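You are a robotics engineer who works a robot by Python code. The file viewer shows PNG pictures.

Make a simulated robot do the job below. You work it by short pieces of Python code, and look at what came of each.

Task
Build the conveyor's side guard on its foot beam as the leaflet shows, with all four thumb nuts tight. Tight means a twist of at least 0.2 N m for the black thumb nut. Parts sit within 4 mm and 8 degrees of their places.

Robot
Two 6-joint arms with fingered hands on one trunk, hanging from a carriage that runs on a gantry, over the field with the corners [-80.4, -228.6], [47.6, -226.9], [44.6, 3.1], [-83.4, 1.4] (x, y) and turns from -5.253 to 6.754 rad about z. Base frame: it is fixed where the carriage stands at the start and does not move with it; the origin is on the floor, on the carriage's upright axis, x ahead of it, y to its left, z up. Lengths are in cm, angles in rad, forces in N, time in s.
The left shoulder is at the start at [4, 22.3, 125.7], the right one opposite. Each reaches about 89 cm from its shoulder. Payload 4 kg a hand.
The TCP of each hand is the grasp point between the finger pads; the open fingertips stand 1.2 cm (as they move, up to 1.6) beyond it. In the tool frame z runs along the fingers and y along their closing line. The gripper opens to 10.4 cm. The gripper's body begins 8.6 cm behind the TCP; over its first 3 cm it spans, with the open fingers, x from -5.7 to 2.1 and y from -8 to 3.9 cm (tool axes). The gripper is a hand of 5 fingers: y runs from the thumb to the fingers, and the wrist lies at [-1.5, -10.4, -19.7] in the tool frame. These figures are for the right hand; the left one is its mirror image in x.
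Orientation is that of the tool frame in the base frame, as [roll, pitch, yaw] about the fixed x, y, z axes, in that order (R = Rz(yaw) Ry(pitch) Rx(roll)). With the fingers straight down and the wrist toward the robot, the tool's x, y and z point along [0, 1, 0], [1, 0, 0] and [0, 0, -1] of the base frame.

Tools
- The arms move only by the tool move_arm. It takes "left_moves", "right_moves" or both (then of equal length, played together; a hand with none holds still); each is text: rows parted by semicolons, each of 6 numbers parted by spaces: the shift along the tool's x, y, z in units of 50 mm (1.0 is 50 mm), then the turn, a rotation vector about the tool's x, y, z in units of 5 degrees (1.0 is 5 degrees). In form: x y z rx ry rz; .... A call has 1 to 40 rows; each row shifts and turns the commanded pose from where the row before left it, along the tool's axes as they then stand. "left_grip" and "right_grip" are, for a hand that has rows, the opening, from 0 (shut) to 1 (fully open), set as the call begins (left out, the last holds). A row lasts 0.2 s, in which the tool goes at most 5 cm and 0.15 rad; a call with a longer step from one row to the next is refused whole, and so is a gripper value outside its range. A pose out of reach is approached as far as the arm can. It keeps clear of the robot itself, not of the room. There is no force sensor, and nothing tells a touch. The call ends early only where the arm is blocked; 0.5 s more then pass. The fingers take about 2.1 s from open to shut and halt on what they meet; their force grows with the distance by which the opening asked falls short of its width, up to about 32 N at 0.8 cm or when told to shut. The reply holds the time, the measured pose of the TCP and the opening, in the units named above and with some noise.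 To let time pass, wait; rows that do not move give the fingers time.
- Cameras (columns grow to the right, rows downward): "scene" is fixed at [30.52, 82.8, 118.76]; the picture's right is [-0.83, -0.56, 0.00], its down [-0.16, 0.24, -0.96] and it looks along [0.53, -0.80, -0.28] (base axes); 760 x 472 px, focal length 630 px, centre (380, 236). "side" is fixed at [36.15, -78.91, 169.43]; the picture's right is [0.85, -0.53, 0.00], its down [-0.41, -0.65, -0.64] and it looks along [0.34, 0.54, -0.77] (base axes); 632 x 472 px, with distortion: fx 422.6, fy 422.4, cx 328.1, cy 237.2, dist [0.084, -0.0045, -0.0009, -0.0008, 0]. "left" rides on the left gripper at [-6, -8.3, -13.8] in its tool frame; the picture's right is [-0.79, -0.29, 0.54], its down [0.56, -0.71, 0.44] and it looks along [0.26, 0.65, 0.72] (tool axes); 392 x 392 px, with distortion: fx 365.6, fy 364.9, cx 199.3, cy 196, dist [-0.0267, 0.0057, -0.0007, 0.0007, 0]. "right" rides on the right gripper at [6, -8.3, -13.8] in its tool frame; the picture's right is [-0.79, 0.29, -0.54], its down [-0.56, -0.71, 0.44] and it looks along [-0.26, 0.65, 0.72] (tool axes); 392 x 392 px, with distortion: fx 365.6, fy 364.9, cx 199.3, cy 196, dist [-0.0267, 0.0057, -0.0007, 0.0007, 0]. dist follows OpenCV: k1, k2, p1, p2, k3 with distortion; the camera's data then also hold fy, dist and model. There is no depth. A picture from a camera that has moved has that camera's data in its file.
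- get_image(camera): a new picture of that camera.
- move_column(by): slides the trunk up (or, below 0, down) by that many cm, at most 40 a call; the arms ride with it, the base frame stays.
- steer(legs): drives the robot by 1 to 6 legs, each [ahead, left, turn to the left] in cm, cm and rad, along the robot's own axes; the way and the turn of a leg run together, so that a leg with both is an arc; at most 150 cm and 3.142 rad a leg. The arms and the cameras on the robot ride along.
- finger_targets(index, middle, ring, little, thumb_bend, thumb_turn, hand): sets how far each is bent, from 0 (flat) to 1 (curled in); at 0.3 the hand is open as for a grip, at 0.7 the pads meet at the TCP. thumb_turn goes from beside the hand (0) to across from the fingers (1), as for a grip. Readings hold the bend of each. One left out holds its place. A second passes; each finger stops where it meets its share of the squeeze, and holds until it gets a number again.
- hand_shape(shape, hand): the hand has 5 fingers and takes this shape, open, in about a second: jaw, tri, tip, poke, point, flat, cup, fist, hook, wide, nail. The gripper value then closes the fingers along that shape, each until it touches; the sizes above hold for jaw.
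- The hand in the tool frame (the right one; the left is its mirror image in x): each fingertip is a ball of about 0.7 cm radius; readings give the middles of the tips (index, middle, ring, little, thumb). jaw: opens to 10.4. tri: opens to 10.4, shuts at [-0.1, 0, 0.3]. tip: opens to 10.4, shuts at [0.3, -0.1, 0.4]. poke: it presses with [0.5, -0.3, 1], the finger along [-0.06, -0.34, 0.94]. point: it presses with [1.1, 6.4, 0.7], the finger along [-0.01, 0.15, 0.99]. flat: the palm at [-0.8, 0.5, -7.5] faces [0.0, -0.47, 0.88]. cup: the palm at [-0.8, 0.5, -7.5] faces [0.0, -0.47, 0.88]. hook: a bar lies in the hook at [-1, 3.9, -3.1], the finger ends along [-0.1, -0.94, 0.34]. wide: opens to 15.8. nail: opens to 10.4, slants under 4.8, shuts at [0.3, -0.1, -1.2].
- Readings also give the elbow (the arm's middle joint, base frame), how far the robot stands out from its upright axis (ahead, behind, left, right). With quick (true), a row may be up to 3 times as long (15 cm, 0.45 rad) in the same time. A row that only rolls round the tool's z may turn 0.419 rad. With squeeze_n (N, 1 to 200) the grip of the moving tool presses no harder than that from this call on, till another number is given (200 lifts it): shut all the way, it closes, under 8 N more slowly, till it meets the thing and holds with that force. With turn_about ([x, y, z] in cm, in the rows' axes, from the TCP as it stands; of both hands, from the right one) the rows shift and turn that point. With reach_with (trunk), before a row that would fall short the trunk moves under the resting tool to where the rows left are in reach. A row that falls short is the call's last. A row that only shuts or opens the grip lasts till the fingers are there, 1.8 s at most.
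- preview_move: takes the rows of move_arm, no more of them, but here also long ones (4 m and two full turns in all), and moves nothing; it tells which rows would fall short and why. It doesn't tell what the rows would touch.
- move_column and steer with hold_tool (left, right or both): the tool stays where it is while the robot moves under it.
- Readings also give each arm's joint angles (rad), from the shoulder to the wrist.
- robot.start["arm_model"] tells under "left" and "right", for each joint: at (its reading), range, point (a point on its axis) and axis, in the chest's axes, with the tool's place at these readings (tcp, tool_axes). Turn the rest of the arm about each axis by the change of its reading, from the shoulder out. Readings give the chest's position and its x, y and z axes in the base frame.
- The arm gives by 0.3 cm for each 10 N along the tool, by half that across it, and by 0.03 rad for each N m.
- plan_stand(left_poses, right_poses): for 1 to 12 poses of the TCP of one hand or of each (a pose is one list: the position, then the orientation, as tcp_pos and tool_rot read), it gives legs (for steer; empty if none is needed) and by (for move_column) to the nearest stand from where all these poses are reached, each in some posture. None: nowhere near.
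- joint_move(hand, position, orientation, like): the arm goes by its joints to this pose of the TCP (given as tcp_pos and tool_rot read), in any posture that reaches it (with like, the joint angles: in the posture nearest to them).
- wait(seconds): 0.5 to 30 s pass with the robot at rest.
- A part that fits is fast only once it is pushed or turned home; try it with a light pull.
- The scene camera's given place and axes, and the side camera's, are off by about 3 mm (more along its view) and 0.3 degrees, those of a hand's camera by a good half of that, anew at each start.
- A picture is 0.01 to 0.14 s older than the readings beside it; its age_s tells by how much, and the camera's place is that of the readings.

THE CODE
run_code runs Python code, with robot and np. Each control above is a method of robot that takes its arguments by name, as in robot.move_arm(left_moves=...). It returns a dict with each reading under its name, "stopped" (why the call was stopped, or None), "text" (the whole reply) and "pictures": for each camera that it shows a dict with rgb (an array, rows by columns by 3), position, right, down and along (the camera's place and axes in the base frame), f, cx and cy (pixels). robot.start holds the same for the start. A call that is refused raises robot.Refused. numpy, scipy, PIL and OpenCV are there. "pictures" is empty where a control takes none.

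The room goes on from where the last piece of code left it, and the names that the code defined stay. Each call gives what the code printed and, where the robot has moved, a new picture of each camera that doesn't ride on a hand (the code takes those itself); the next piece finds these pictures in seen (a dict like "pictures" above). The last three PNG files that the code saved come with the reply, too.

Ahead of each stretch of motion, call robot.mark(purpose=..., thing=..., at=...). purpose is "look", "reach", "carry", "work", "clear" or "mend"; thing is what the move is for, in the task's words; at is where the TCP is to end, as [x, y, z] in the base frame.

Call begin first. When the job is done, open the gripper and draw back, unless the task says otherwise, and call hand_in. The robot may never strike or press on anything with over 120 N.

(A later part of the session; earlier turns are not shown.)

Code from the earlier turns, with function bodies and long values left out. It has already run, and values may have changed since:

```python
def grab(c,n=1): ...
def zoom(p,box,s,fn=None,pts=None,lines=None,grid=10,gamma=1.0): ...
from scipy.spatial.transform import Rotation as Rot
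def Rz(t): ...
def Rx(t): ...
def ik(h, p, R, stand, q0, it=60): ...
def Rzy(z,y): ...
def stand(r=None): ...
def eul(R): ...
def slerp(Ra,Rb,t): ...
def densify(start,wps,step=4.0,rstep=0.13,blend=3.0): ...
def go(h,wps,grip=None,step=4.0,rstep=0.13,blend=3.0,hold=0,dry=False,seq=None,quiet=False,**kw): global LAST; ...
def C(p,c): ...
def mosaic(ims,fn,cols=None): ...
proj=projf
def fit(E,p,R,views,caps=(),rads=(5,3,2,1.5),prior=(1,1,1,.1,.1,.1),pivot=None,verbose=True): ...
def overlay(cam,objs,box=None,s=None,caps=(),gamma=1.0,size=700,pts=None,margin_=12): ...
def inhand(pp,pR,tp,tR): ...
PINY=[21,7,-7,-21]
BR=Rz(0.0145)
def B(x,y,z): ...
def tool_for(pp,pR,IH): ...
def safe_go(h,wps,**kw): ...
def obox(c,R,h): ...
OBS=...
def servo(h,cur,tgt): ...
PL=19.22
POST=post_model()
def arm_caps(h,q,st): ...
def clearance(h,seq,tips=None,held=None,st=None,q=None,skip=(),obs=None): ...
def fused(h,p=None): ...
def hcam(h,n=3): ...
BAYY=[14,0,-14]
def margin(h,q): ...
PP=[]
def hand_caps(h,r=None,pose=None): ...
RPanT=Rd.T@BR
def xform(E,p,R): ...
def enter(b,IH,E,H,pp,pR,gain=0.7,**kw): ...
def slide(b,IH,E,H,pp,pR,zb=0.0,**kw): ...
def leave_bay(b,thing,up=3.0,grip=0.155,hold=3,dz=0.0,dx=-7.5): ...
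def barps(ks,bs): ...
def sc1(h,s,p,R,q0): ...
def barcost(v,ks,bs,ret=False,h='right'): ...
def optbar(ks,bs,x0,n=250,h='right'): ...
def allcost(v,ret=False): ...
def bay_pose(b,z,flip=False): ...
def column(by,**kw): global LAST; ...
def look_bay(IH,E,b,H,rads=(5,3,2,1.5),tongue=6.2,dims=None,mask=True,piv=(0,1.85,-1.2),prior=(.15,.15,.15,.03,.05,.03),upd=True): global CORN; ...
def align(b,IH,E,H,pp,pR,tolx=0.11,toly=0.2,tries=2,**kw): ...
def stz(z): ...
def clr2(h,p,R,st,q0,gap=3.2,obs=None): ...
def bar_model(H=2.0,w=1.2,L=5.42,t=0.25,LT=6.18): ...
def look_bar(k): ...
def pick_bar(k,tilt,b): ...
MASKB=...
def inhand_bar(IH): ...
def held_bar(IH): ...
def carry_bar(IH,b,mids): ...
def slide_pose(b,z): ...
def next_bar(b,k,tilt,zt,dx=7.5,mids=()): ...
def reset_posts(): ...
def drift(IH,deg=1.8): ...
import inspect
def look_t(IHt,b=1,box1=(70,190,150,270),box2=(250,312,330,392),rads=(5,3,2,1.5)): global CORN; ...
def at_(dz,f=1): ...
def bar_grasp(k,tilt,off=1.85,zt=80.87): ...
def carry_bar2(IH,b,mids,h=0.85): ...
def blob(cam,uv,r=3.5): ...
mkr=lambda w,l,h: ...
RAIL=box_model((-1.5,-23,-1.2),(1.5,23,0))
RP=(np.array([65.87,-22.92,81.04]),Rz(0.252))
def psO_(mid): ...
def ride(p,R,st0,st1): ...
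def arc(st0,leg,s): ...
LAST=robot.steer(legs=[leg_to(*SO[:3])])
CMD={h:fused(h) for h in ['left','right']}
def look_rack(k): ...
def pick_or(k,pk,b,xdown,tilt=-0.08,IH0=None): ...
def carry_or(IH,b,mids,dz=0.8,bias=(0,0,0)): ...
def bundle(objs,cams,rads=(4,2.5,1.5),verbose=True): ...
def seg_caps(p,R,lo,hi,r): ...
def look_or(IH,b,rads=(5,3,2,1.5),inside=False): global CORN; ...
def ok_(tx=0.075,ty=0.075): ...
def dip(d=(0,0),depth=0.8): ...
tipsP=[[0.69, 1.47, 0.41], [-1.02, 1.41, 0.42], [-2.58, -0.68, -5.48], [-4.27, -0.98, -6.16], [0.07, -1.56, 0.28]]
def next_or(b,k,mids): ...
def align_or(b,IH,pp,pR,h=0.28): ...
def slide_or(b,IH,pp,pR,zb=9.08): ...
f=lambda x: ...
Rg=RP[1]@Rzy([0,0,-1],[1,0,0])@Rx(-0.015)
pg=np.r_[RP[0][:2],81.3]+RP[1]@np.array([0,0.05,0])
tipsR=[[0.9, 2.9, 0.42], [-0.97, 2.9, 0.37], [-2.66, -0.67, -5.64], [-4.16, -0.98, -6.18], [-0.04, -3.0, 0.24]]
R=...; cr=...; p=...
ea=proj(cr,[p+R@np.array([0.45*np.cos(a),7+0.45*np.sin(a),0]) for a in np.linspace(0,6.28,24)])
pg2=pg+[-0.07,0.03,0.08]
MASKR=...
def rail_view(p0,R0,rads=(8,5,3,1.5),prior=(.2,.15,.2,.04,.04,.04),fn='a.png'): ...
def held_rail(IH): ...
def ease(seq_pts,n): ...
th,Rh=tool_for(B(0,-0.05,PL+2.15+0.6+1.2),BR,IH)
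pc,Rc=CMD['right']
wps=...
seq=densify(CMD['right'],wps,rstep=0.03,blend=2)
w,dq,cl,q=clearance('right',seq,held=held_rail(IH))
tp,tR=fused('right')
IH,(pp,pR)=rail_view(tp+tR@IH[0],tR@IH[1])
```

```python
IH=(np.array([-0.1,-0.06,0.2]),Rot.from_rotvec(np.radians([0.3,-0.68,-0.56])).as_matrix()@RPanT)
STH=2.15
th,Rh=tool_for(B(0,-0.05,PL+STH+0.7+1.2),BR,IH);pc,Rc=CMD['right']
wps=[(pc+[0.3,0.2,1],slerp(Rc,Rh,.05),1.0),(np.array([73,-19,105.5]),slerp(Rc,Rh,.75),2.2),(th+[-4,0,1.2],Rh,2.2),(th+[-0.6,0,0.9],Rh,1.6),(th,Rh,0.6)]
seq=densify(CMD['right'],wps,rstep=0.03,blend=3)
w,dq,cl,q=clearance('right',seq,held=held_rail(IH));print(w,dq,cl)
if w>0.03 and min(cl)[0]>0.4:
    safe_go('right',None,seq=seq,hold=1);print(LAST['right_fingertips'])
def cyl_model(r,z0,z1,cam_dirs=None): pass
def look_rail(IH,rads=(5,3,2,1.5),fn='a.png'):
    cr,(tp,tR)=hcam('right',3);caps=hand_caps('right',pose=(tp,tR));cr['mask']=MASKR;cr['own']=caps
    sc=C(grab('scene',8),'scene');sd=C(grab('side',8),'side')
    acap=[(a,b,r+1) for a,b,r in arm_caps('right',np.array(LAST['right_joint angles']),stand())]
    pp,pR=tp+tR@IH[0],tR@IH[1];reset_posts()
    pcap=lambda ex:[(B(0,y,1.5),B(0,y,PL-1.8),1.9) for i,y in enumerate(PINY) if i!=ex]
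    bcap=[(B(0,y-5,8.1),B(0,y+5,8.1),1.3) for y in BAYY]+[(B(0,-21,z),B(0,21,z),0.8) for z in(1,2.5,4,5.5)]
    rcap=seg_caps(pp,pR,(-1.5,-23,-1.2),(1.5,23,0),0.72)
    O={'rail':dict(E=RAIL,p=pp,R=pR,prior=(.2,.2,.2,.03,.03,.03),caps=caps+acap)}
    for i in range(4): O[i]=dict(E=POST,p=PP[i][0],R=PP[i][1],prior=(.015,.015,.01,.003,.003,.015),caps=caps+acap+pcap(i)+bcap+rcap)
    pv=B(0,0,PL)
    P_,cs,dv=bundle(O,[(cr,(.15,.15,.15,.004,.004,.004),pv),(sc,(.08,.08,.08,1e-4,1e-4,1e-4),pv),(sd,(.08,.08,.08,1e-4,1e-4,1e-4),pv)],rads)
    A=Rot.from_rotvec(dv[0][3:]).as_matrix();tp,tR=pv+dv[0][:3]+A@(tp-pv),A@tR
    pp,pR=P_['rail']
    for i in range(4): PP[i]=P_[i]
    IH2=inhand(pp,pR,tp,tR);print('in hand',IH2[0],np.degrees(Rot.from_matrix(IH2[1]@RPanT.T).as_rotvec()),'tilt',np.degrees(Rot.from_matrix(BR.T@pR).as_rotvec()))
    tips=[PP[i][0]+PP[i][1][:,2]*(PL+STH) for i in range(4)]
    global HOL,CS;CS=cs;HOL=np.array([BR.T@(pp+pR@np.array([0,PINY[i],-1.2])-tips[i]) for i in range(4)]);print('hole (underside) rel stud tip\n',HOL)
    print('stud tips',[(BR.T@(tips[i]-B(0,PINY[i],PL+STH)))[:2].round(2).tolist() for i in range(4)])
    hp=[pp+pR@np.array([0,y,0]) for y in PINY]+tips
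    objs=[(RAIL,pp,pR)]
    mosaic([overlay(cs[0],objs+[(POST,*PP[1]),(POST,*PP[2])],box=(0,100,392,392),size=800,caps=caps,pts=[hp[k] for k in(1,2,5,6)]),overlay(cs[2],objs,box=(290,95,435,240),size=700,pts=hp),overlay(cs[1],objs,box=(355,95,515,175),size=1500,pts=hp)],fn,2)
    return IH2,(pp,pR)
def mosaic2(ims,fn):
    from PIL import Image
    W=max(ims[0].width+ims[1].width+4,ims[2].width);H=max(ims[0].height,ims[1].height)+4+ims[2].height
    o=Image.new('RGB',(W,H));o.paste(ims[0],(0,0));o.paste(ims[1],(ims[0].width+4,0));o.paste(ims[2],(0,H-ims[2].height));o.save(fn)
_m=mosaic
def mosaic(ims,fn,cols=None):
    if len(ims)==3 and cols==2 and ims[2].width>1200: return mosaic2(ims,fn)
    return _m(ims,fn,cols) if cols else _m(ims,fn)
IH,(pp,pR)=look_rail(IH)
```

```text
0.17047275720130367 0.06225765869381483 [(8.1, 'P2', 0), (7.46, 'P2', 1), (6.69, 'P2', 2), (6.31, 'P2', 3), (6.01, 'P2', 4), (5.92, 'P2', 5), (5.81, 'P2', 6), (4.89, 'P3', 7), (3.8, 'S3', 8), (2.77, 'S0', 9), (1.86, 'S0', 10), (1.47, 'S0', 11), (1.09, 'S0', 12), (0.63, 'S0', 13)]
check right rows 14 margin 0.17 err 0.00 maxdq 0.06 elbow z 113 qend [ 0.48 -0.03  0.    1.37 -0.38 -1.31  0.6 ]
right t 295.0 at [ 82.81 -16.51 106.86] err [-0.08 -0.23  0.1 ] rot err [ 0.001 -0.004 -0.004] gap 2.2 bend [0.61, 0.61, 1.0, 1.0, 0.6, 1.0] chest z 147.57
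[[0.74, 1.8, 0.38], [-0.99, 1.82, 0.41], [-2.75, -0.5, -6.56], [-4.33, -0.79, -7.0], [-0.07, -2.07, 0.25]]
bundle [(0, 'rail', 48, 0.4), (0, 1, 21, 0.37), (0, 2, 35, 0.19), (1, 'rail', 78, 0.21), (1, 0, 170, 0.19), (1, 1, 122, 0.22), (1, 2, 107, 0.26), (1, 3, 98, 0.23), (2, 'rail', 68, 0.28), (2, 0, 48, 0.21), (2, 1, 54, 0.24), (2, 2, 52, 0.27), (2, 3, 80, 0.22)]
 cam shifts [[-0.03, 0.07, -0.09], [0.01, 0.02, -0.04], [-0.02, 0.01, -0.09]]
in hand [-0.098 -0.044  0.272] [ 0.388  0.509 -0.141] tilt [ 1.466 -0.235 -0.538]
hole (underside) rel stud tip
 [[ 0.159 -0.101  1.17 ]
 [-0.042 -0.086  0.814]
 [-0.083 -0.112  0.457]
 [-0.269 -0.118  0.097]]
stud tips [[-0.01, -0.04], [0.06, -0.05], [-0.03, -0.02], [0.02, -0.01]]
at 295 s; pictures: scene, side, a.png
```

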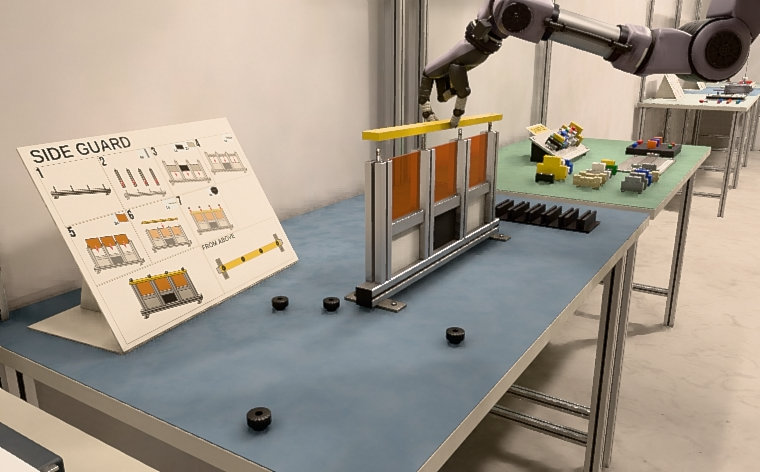

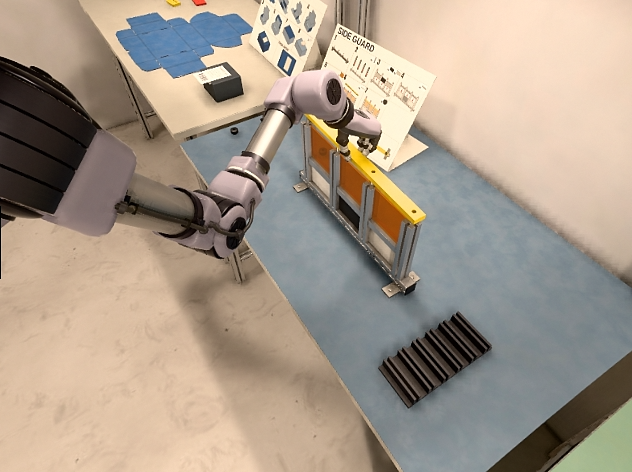

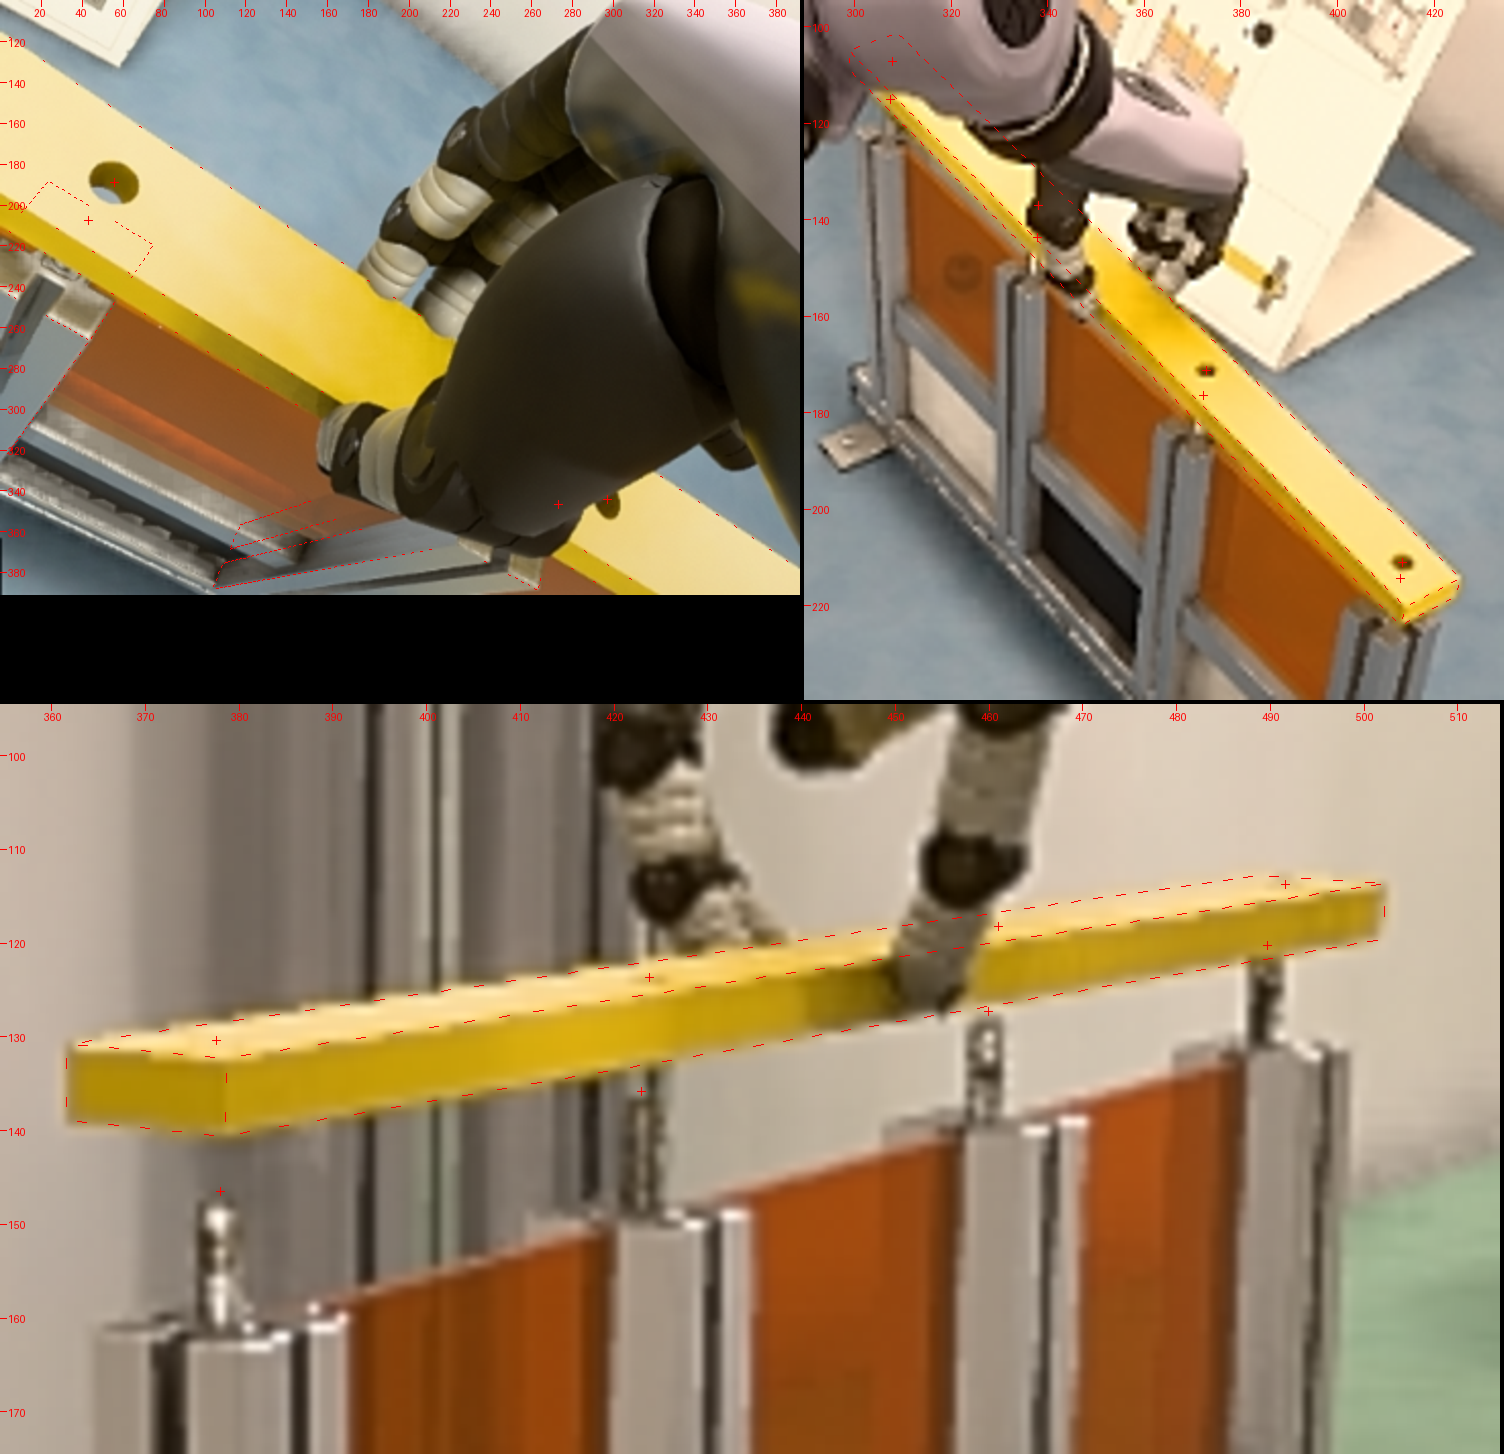

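```python
def rail_target(h,pitch):
    t=[PP[i][0]+PP[i][1][:,2]*(PL+STH) for i in range(4)];c=np.mean(t,0);d=np.polyfit(PINY,[v[0] for v in t],1)[0]
    R=Rz(-np.arctan(d))@Rx(np.radians(pitch));return c+[0,0,h]+R[:,2]*1.2,R
w=servo('right',(pp,pR),rail_target(0.5,0.6))
go('right',[w],step=0.15,rstep=0.008,hold=2)
IH,(pp,pR)=look_rail(IH)
```

```text
check right rows 5 margin 0.37 err 0.00 maxdq 0.01 elbow z 119 qend [ 0.49 -0.03  0.    1.36 -0.39 -1.31  0.59]
right t 296.0 at [ 82.76 -16.3  106.64] err [-0.19 -0.15  0.01] rot err [ 0.003 -0.007 -0.004] gap 2.2 bend [0.61, 0.61, 1.0, 1.0, 0.6, 1.0] chest z 147.57
bundle [(0, 'rail', 47, 0.17), (0, 1, 22, 0.39), (0, 2, 35, 0.2), (1, 'rail', 76, 0.23), (1, 0, 169, 0.19), (1, 1, 122, 0.21), (1, 2, 106, 0.24), (1, 3, 100, 0.23), (2, 'rail', 67, 0.33), (2, 0, 46, 0.16), (2, 1, 52, 0.21), (2, 2, 53, 0.26), (2, 3, 80, 0.2)]
 cam shifts [[0.05, 0.04, 0.0], [0.02, 0.02, -0.04], [-0.02, 0.01, -0.04]]
in hand [-0.074 -0.037  0.282] [ 0.307  0.564 -0.313] tilt [ 0.774 -0.137  0.19 ]
hole (underside) rel stud tip
 [[-0.069  0.004  0.746]
 [-0.078 -0.004  0.558]
 [ 0.044 -0.027  0.37 ]
 [ 0.043 -0.052  0.178]]
stud tips [[-0.01, -0.06], [0.05, -0.05], [-0.03, -0.03], [0.02, 0.0]]
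at 296 s; pictures: scene, side, a.png
```

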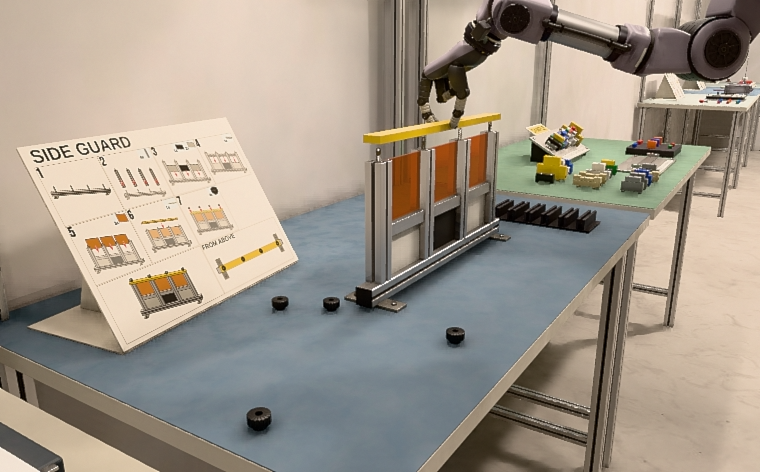

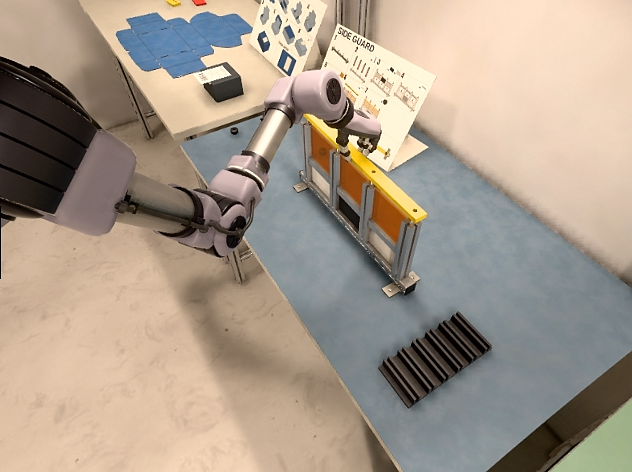

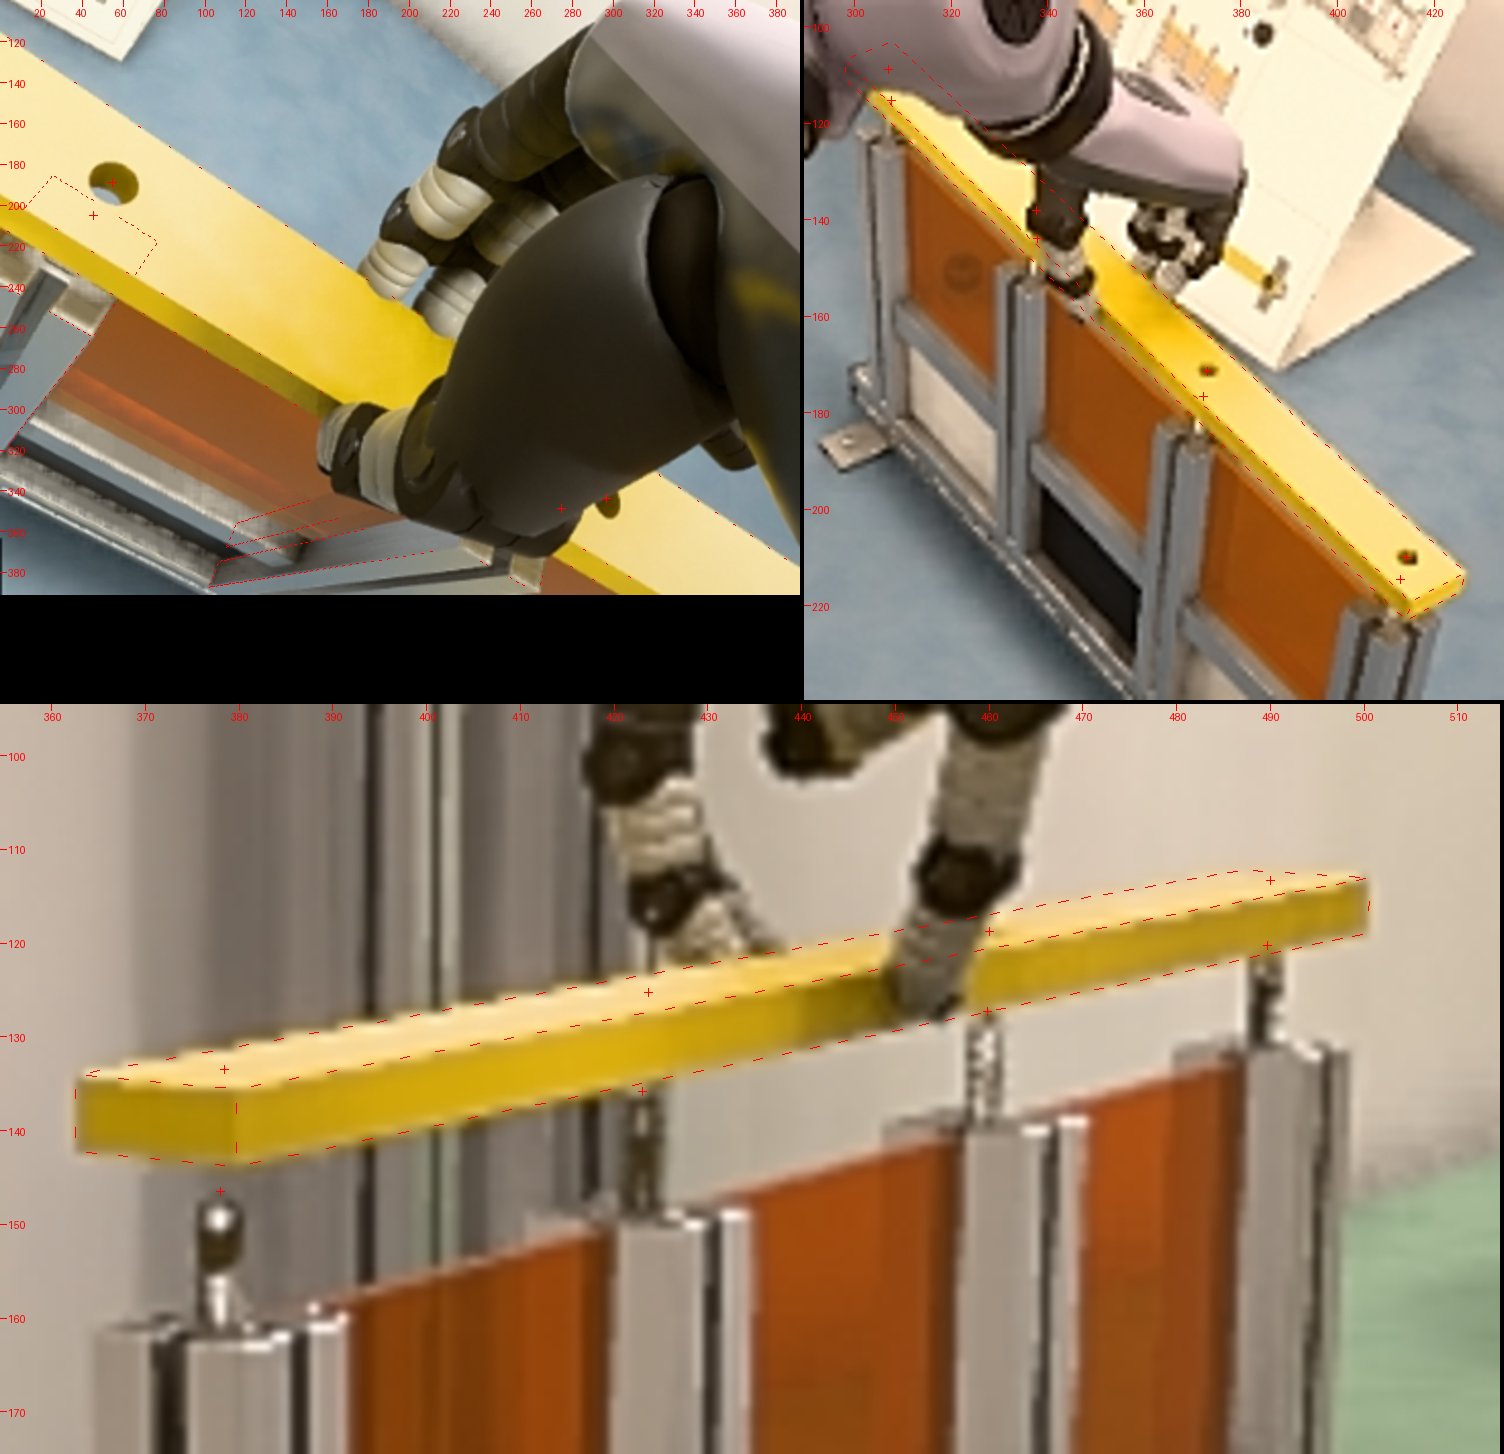

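```python
p0_,R0_=CMD['right']
go('right',None,seq=[(p0_+[0.01,0.02,-z],R0_) for z in(.2,.42,.64,.86,1.08,1.3)])
IH,(pp,pR)=look_rail(IH)
```

```text
check right rows 6 margin 0.37 err 0.00 maxdq 0.01 elbow z 119 qend [ 0.48 -0.03  0.    1.33 -0.39 -1.27  0.6 ]
right t 297.5 at [ 83.04 -16.2  105.21] err [ 0.08 -0.06 -0.12] rot err [ 0.004 -0.005 -0.003] gap 2.2 bend [0.61, 0.61, 1.0, 1.0, 0.6, 1.0] chest z 147.57
bundle [(0, 'rail', 47, 0.19), (0, 1, 22, 0.31), (0, 2, 33, 0.16), (1, 'rail', 76, 0.24), (1, 0, 168, 0.19), (1, 1, 121, 0.21), (1, 2, 108, 0.24), (1, 3, 91, 0.23), (2, 'rail', 67, 0.14), (2, 0, 42, 0.24), (2, 1, 53, 0.23), (2, 2, 51, 0.23), (2, 3, 78, 0.18)]
 cam shifts [[-0.09, -0.01, -0.07], [0.02, 0.01, -0.06], [-0.04, -0.0, -0.08]]
in hand [-0.084 -0.044  0.273] [ 0.318  1.084 -0.183] tilt [ 1.261 -0.015  0.   ]
hole (underside) rel stud tip
 [[ 0.084  0.046 -0.501]
 [ 0.03   0.042 -0.809]
 [ 0.115  0.019 -1.118]
 [ 0.062  0.    -1.426]]
stud tips [[-0.0, -0.06], [0.05, -0.06], [-0.03, -0.03], [0.02, -0.01]]
at 298 s; pictures: scene, side, a.png
```

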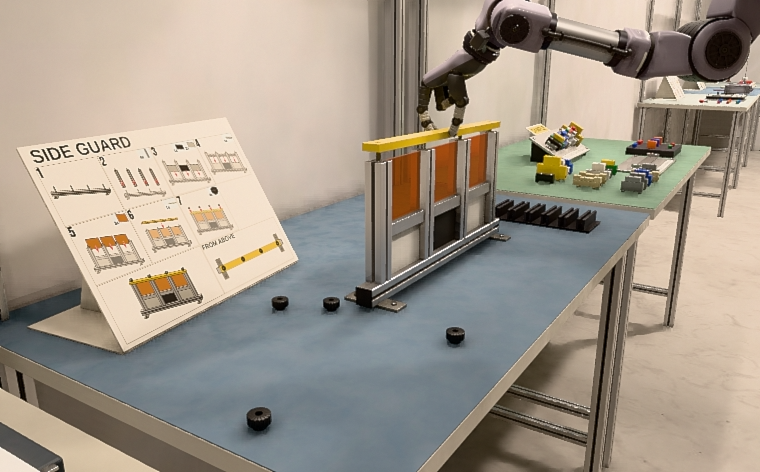

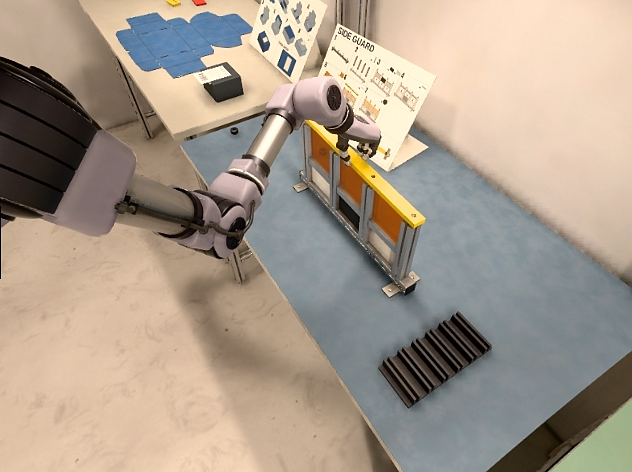

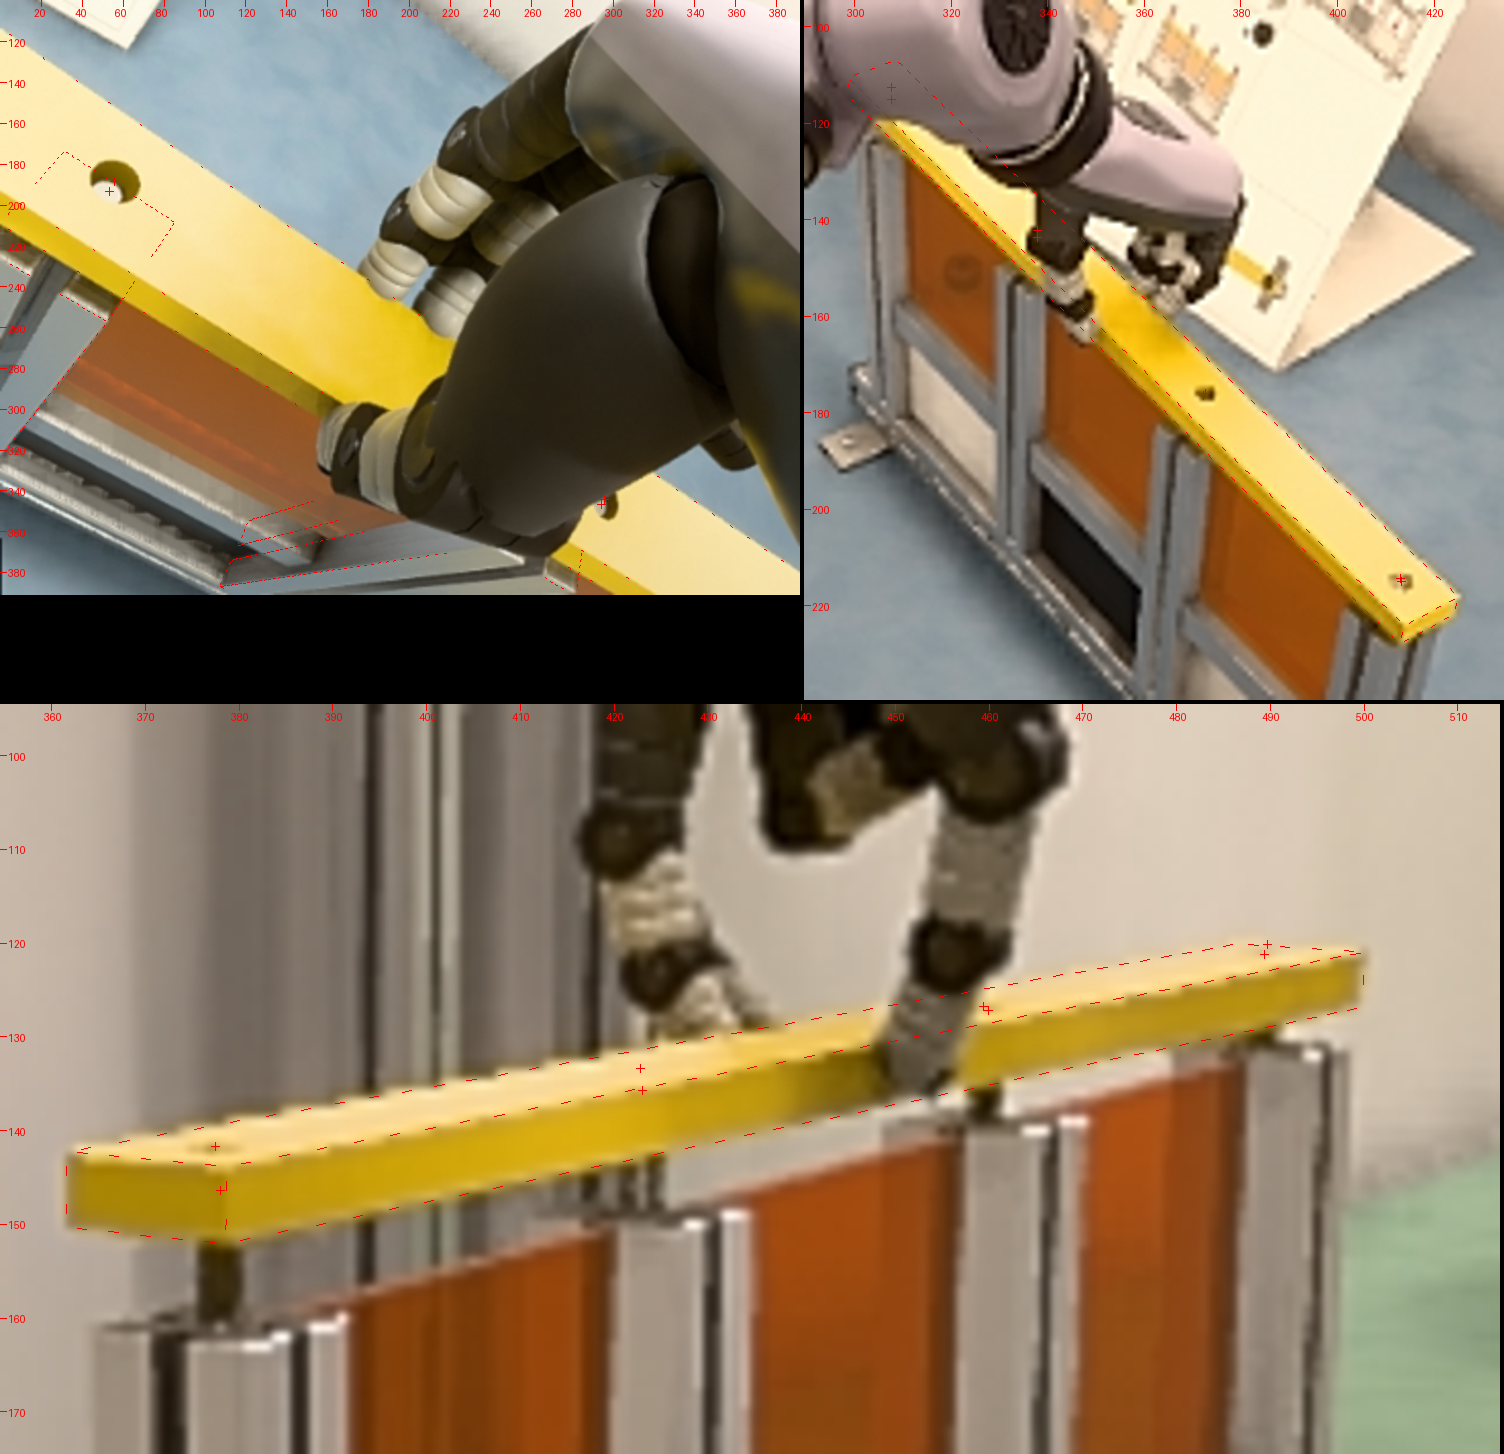

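```python
w=servo('right',(pp,pR),rail_target(-STH+0.0,0.2))
go('right',[w],step=0.3,rstep=0.006)
IH,(pp,pR)=look_rail(IH,rads=(4,2.5,1.5))
```

```text
check right rows 4 margin 0.36 err 0.00 maxdq 0.01 elbow z 118 qend [ 0.48 -0.04  0.    1.29 -0.42 -1.24  0.61]
right t 298.7 at [ 82.83 -16.16 104.08] err [-0.06 -0.02 -0.05] rot err [ 0.002 -0.008 -0.002] gap 2.2 bend [0.61, 0.61, 1.0, 1.0, 0.6, 1.0] chest z 147.57
bundle [(0, 'rail', 48, 0.31), (0, 1, 39, 0.17), (0, 2, 32, 0.13), (1, 'rail', 75, 0.3), (1, 0, 163, 0.18), (1, 1, 114, 0.2), (1, 2, 102, 0.23), (1, 3, 93, 0.2), (2, 'rail', 66, 0.13), (2, 0, 40, 0.23), (2, 1, 49, 0.18), (2, 2, 50, 0.23), (2, 3, 75, 0.17)]
 cam shifts [[-0.02, 0.01, 0.02], [0.0, 0.03, 0.05], [-0.03, 0.03, 0.02]]
in hand [-0.122 -0.034  0.293] [ 0.144  1.066 -0.136] tilt [ 0.034 -0.345 -0.066]
hole (underside) rel stud tip
 [[-0.022  0.11  -2.029]
 [-0.043  0.081 -2.035]
 [-0.032  0.086 -2.046]
 [-0.082  0.043 -2.053]]
stud tips [[-0.01, -0.06], [-0.01, -0.03], [-0.03, -0.04], [0.0, 0.01]]
at 299 s; pictures: scene, side, a.png
```

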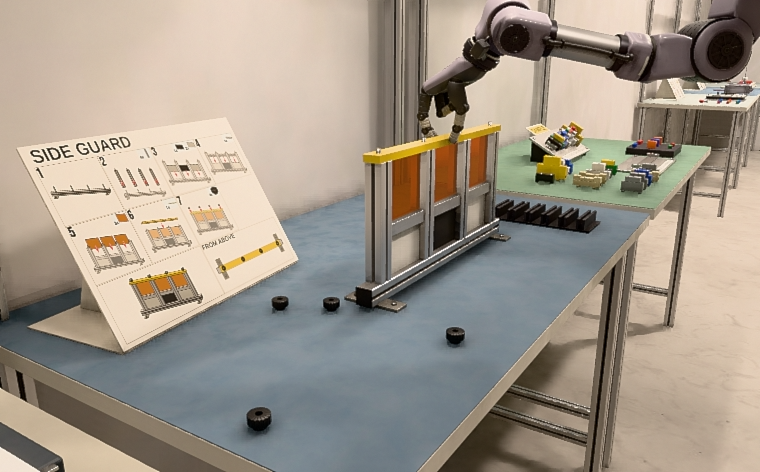

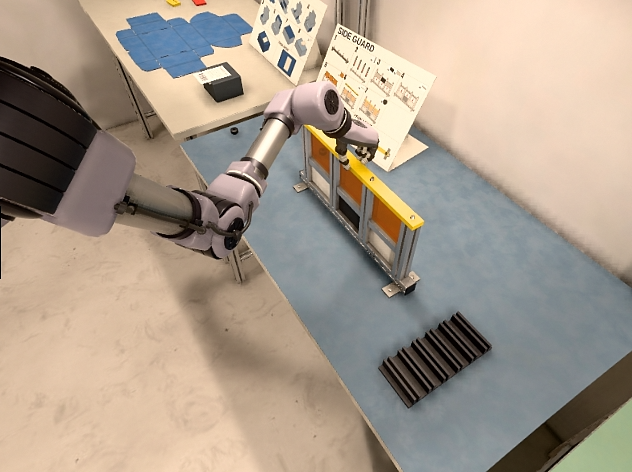

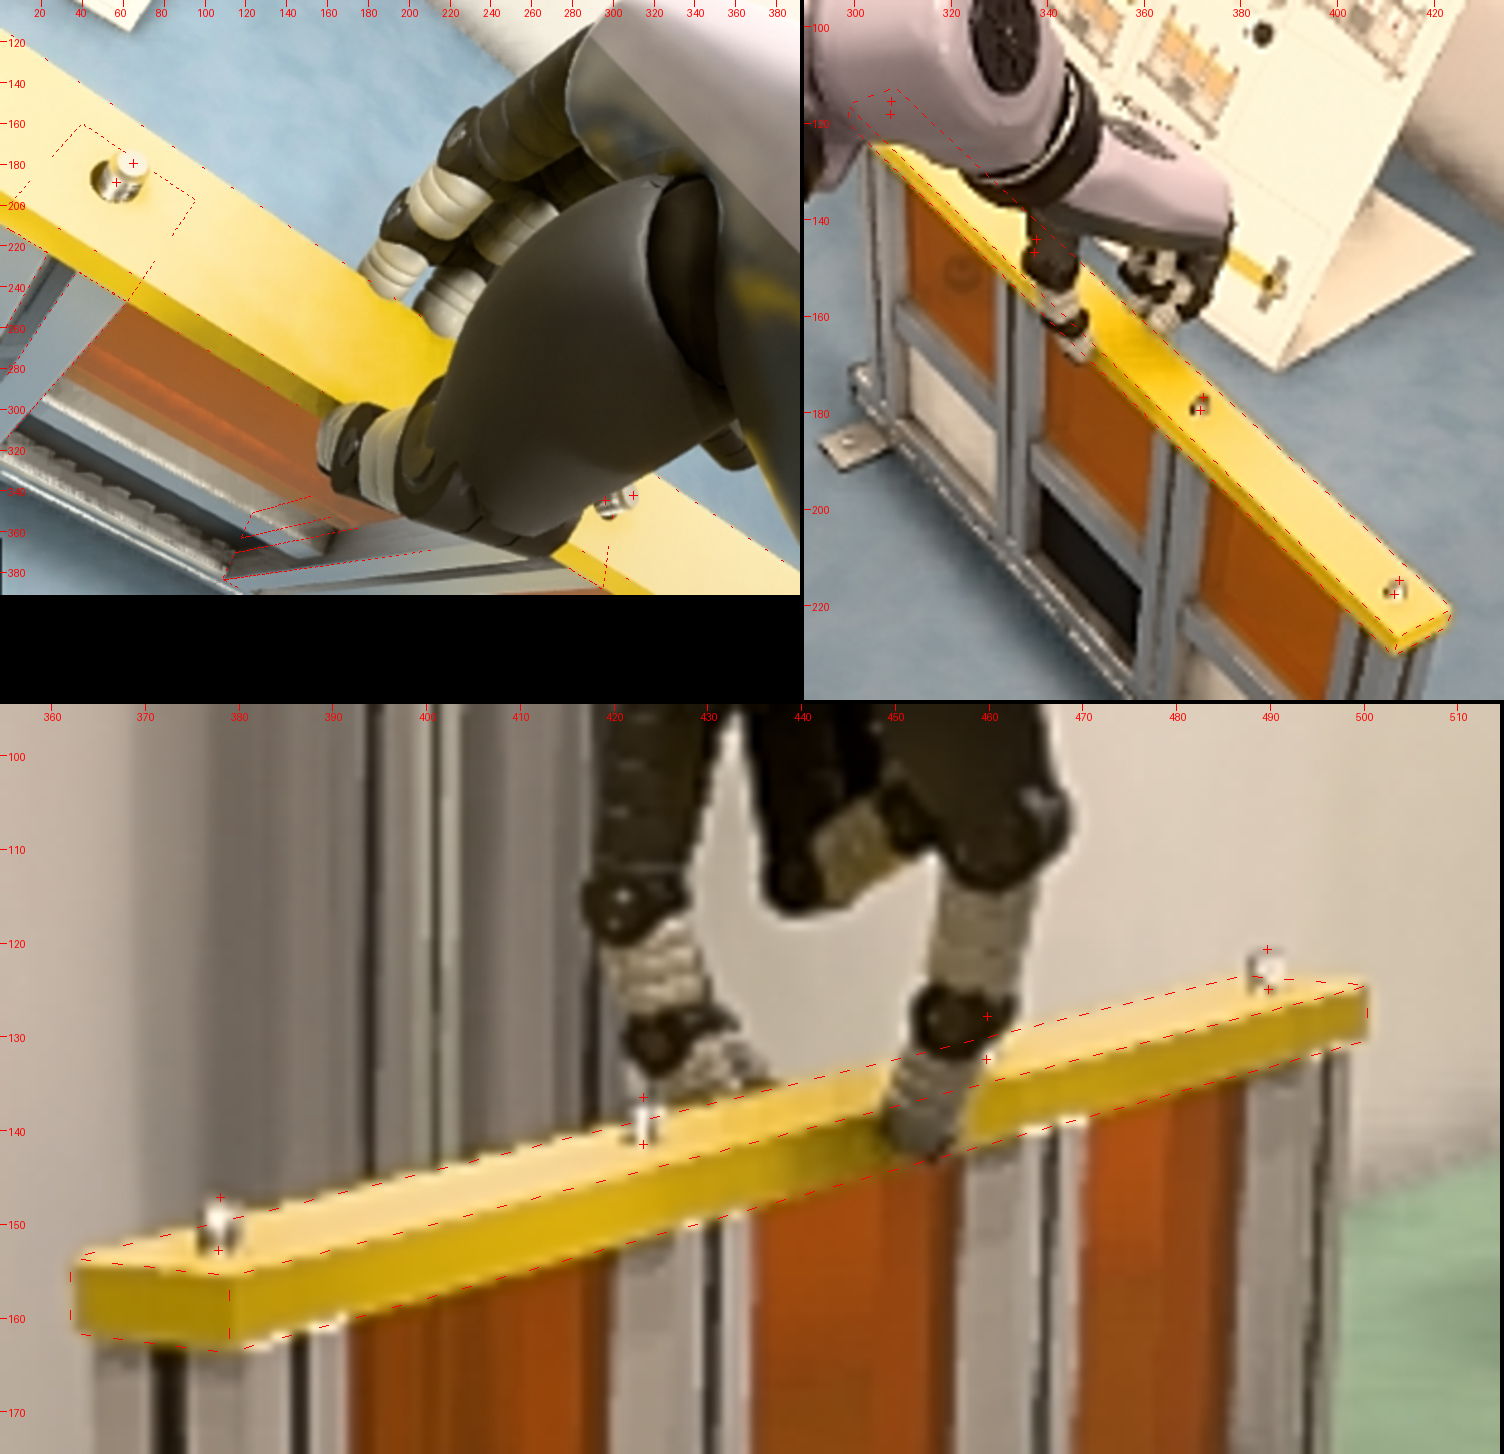

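```python
RAILP=(pp.copy(),pR.copy());print(RAILP[0])
OBS['rail']=obox(pp-[0,0,.6],pR,(1.5,23,.6))
sc=C(grab('scene',16),'scene');sd=C(grab('side',16),'side')
ims=[zoom(sc,(165,180,255,250),10,None,grid=10),zoom(sc,(240,400,280,438),18,None,grid=5,gamma=0.5),zoom(sc,(440,320,472,352),20,None,grid=5,gamma=0.5),zoom(sc,(265,288,345,318),11,None,grid=10,gamma=0.5)]
mosaic(ims,'a.png',2)
for h in('left','right'): print(h,[ (j['range']) for j in robot.start['arm_model'][h]['joints']] if 'joints' in robot.start['arm_model'][h] else robot.start['arm_model'][h])
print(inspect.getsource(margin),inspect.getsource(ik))
```

```text
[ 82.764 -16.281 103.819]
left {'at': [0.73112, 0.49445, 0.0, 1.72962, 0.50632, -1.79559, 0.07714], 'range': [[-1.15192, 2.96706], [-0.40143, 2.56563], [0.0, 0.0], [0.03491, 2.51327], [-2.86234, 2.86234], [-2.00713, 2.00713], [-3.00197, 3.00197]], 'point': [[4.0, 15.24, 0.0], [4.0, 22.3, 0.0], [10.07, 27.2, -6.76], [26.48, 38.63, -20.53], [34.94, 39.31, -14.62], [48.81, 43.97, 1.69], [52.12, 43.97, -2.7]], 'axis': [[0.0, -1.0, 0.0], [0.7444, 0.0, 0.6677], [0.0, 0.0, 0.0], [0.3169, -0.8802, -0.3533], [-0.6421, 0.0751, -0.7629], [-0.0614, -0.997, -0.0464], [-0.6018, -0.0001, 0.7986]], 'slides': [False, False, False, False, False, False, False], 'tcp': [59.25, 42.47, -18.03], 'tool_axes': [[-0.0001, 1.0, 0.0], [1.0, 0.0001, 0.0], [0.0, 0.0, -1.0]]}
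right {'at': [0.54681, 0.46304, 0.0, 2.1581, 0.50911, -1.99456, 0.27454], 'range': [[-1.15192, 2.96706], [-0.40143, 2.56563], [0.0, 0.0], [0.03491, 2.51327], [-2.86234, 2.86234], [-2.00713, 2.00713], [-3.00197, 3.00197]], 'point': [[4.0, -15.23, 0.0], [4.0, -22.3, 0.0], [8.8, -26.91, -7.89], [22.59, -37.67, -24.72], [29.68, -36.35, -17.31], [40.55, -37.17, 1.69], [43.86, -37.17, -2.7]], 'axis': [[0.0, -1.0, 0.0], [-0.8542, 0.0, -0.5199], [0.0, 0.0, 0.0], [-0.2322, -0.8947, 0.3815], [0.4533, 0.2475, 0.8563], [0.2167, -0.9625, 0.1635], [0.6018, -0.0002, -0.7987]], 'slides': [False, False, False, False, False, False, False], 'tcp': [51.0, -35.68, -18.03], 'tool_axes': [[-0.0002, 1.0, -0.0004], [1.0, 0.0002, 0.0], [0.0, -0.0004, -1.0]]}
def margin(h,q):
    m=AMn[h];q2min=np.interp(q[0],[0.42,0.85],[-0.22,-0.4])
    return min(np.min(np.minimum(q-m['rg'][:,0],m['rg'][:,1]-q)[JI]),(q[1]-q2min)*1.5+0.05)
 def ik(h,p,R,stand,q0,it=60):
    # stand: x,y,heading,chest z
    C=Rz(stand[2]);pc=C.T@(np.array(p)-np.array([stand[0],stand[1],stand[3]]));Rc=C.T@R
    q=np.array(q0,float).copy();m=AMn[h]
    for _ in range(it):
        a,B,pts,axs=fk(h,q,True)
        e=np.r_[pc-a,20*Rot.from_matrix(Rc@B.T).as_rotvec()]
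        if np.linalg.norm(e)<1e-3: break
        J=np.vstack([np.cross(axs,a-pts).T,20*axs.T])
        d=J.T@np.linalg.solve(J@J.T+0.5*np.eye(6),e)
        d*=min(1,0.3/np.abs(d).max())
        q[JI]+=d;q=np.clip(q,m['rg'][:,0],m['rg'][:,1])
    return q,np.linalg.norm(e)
at 299 s; pictures: a.png
```

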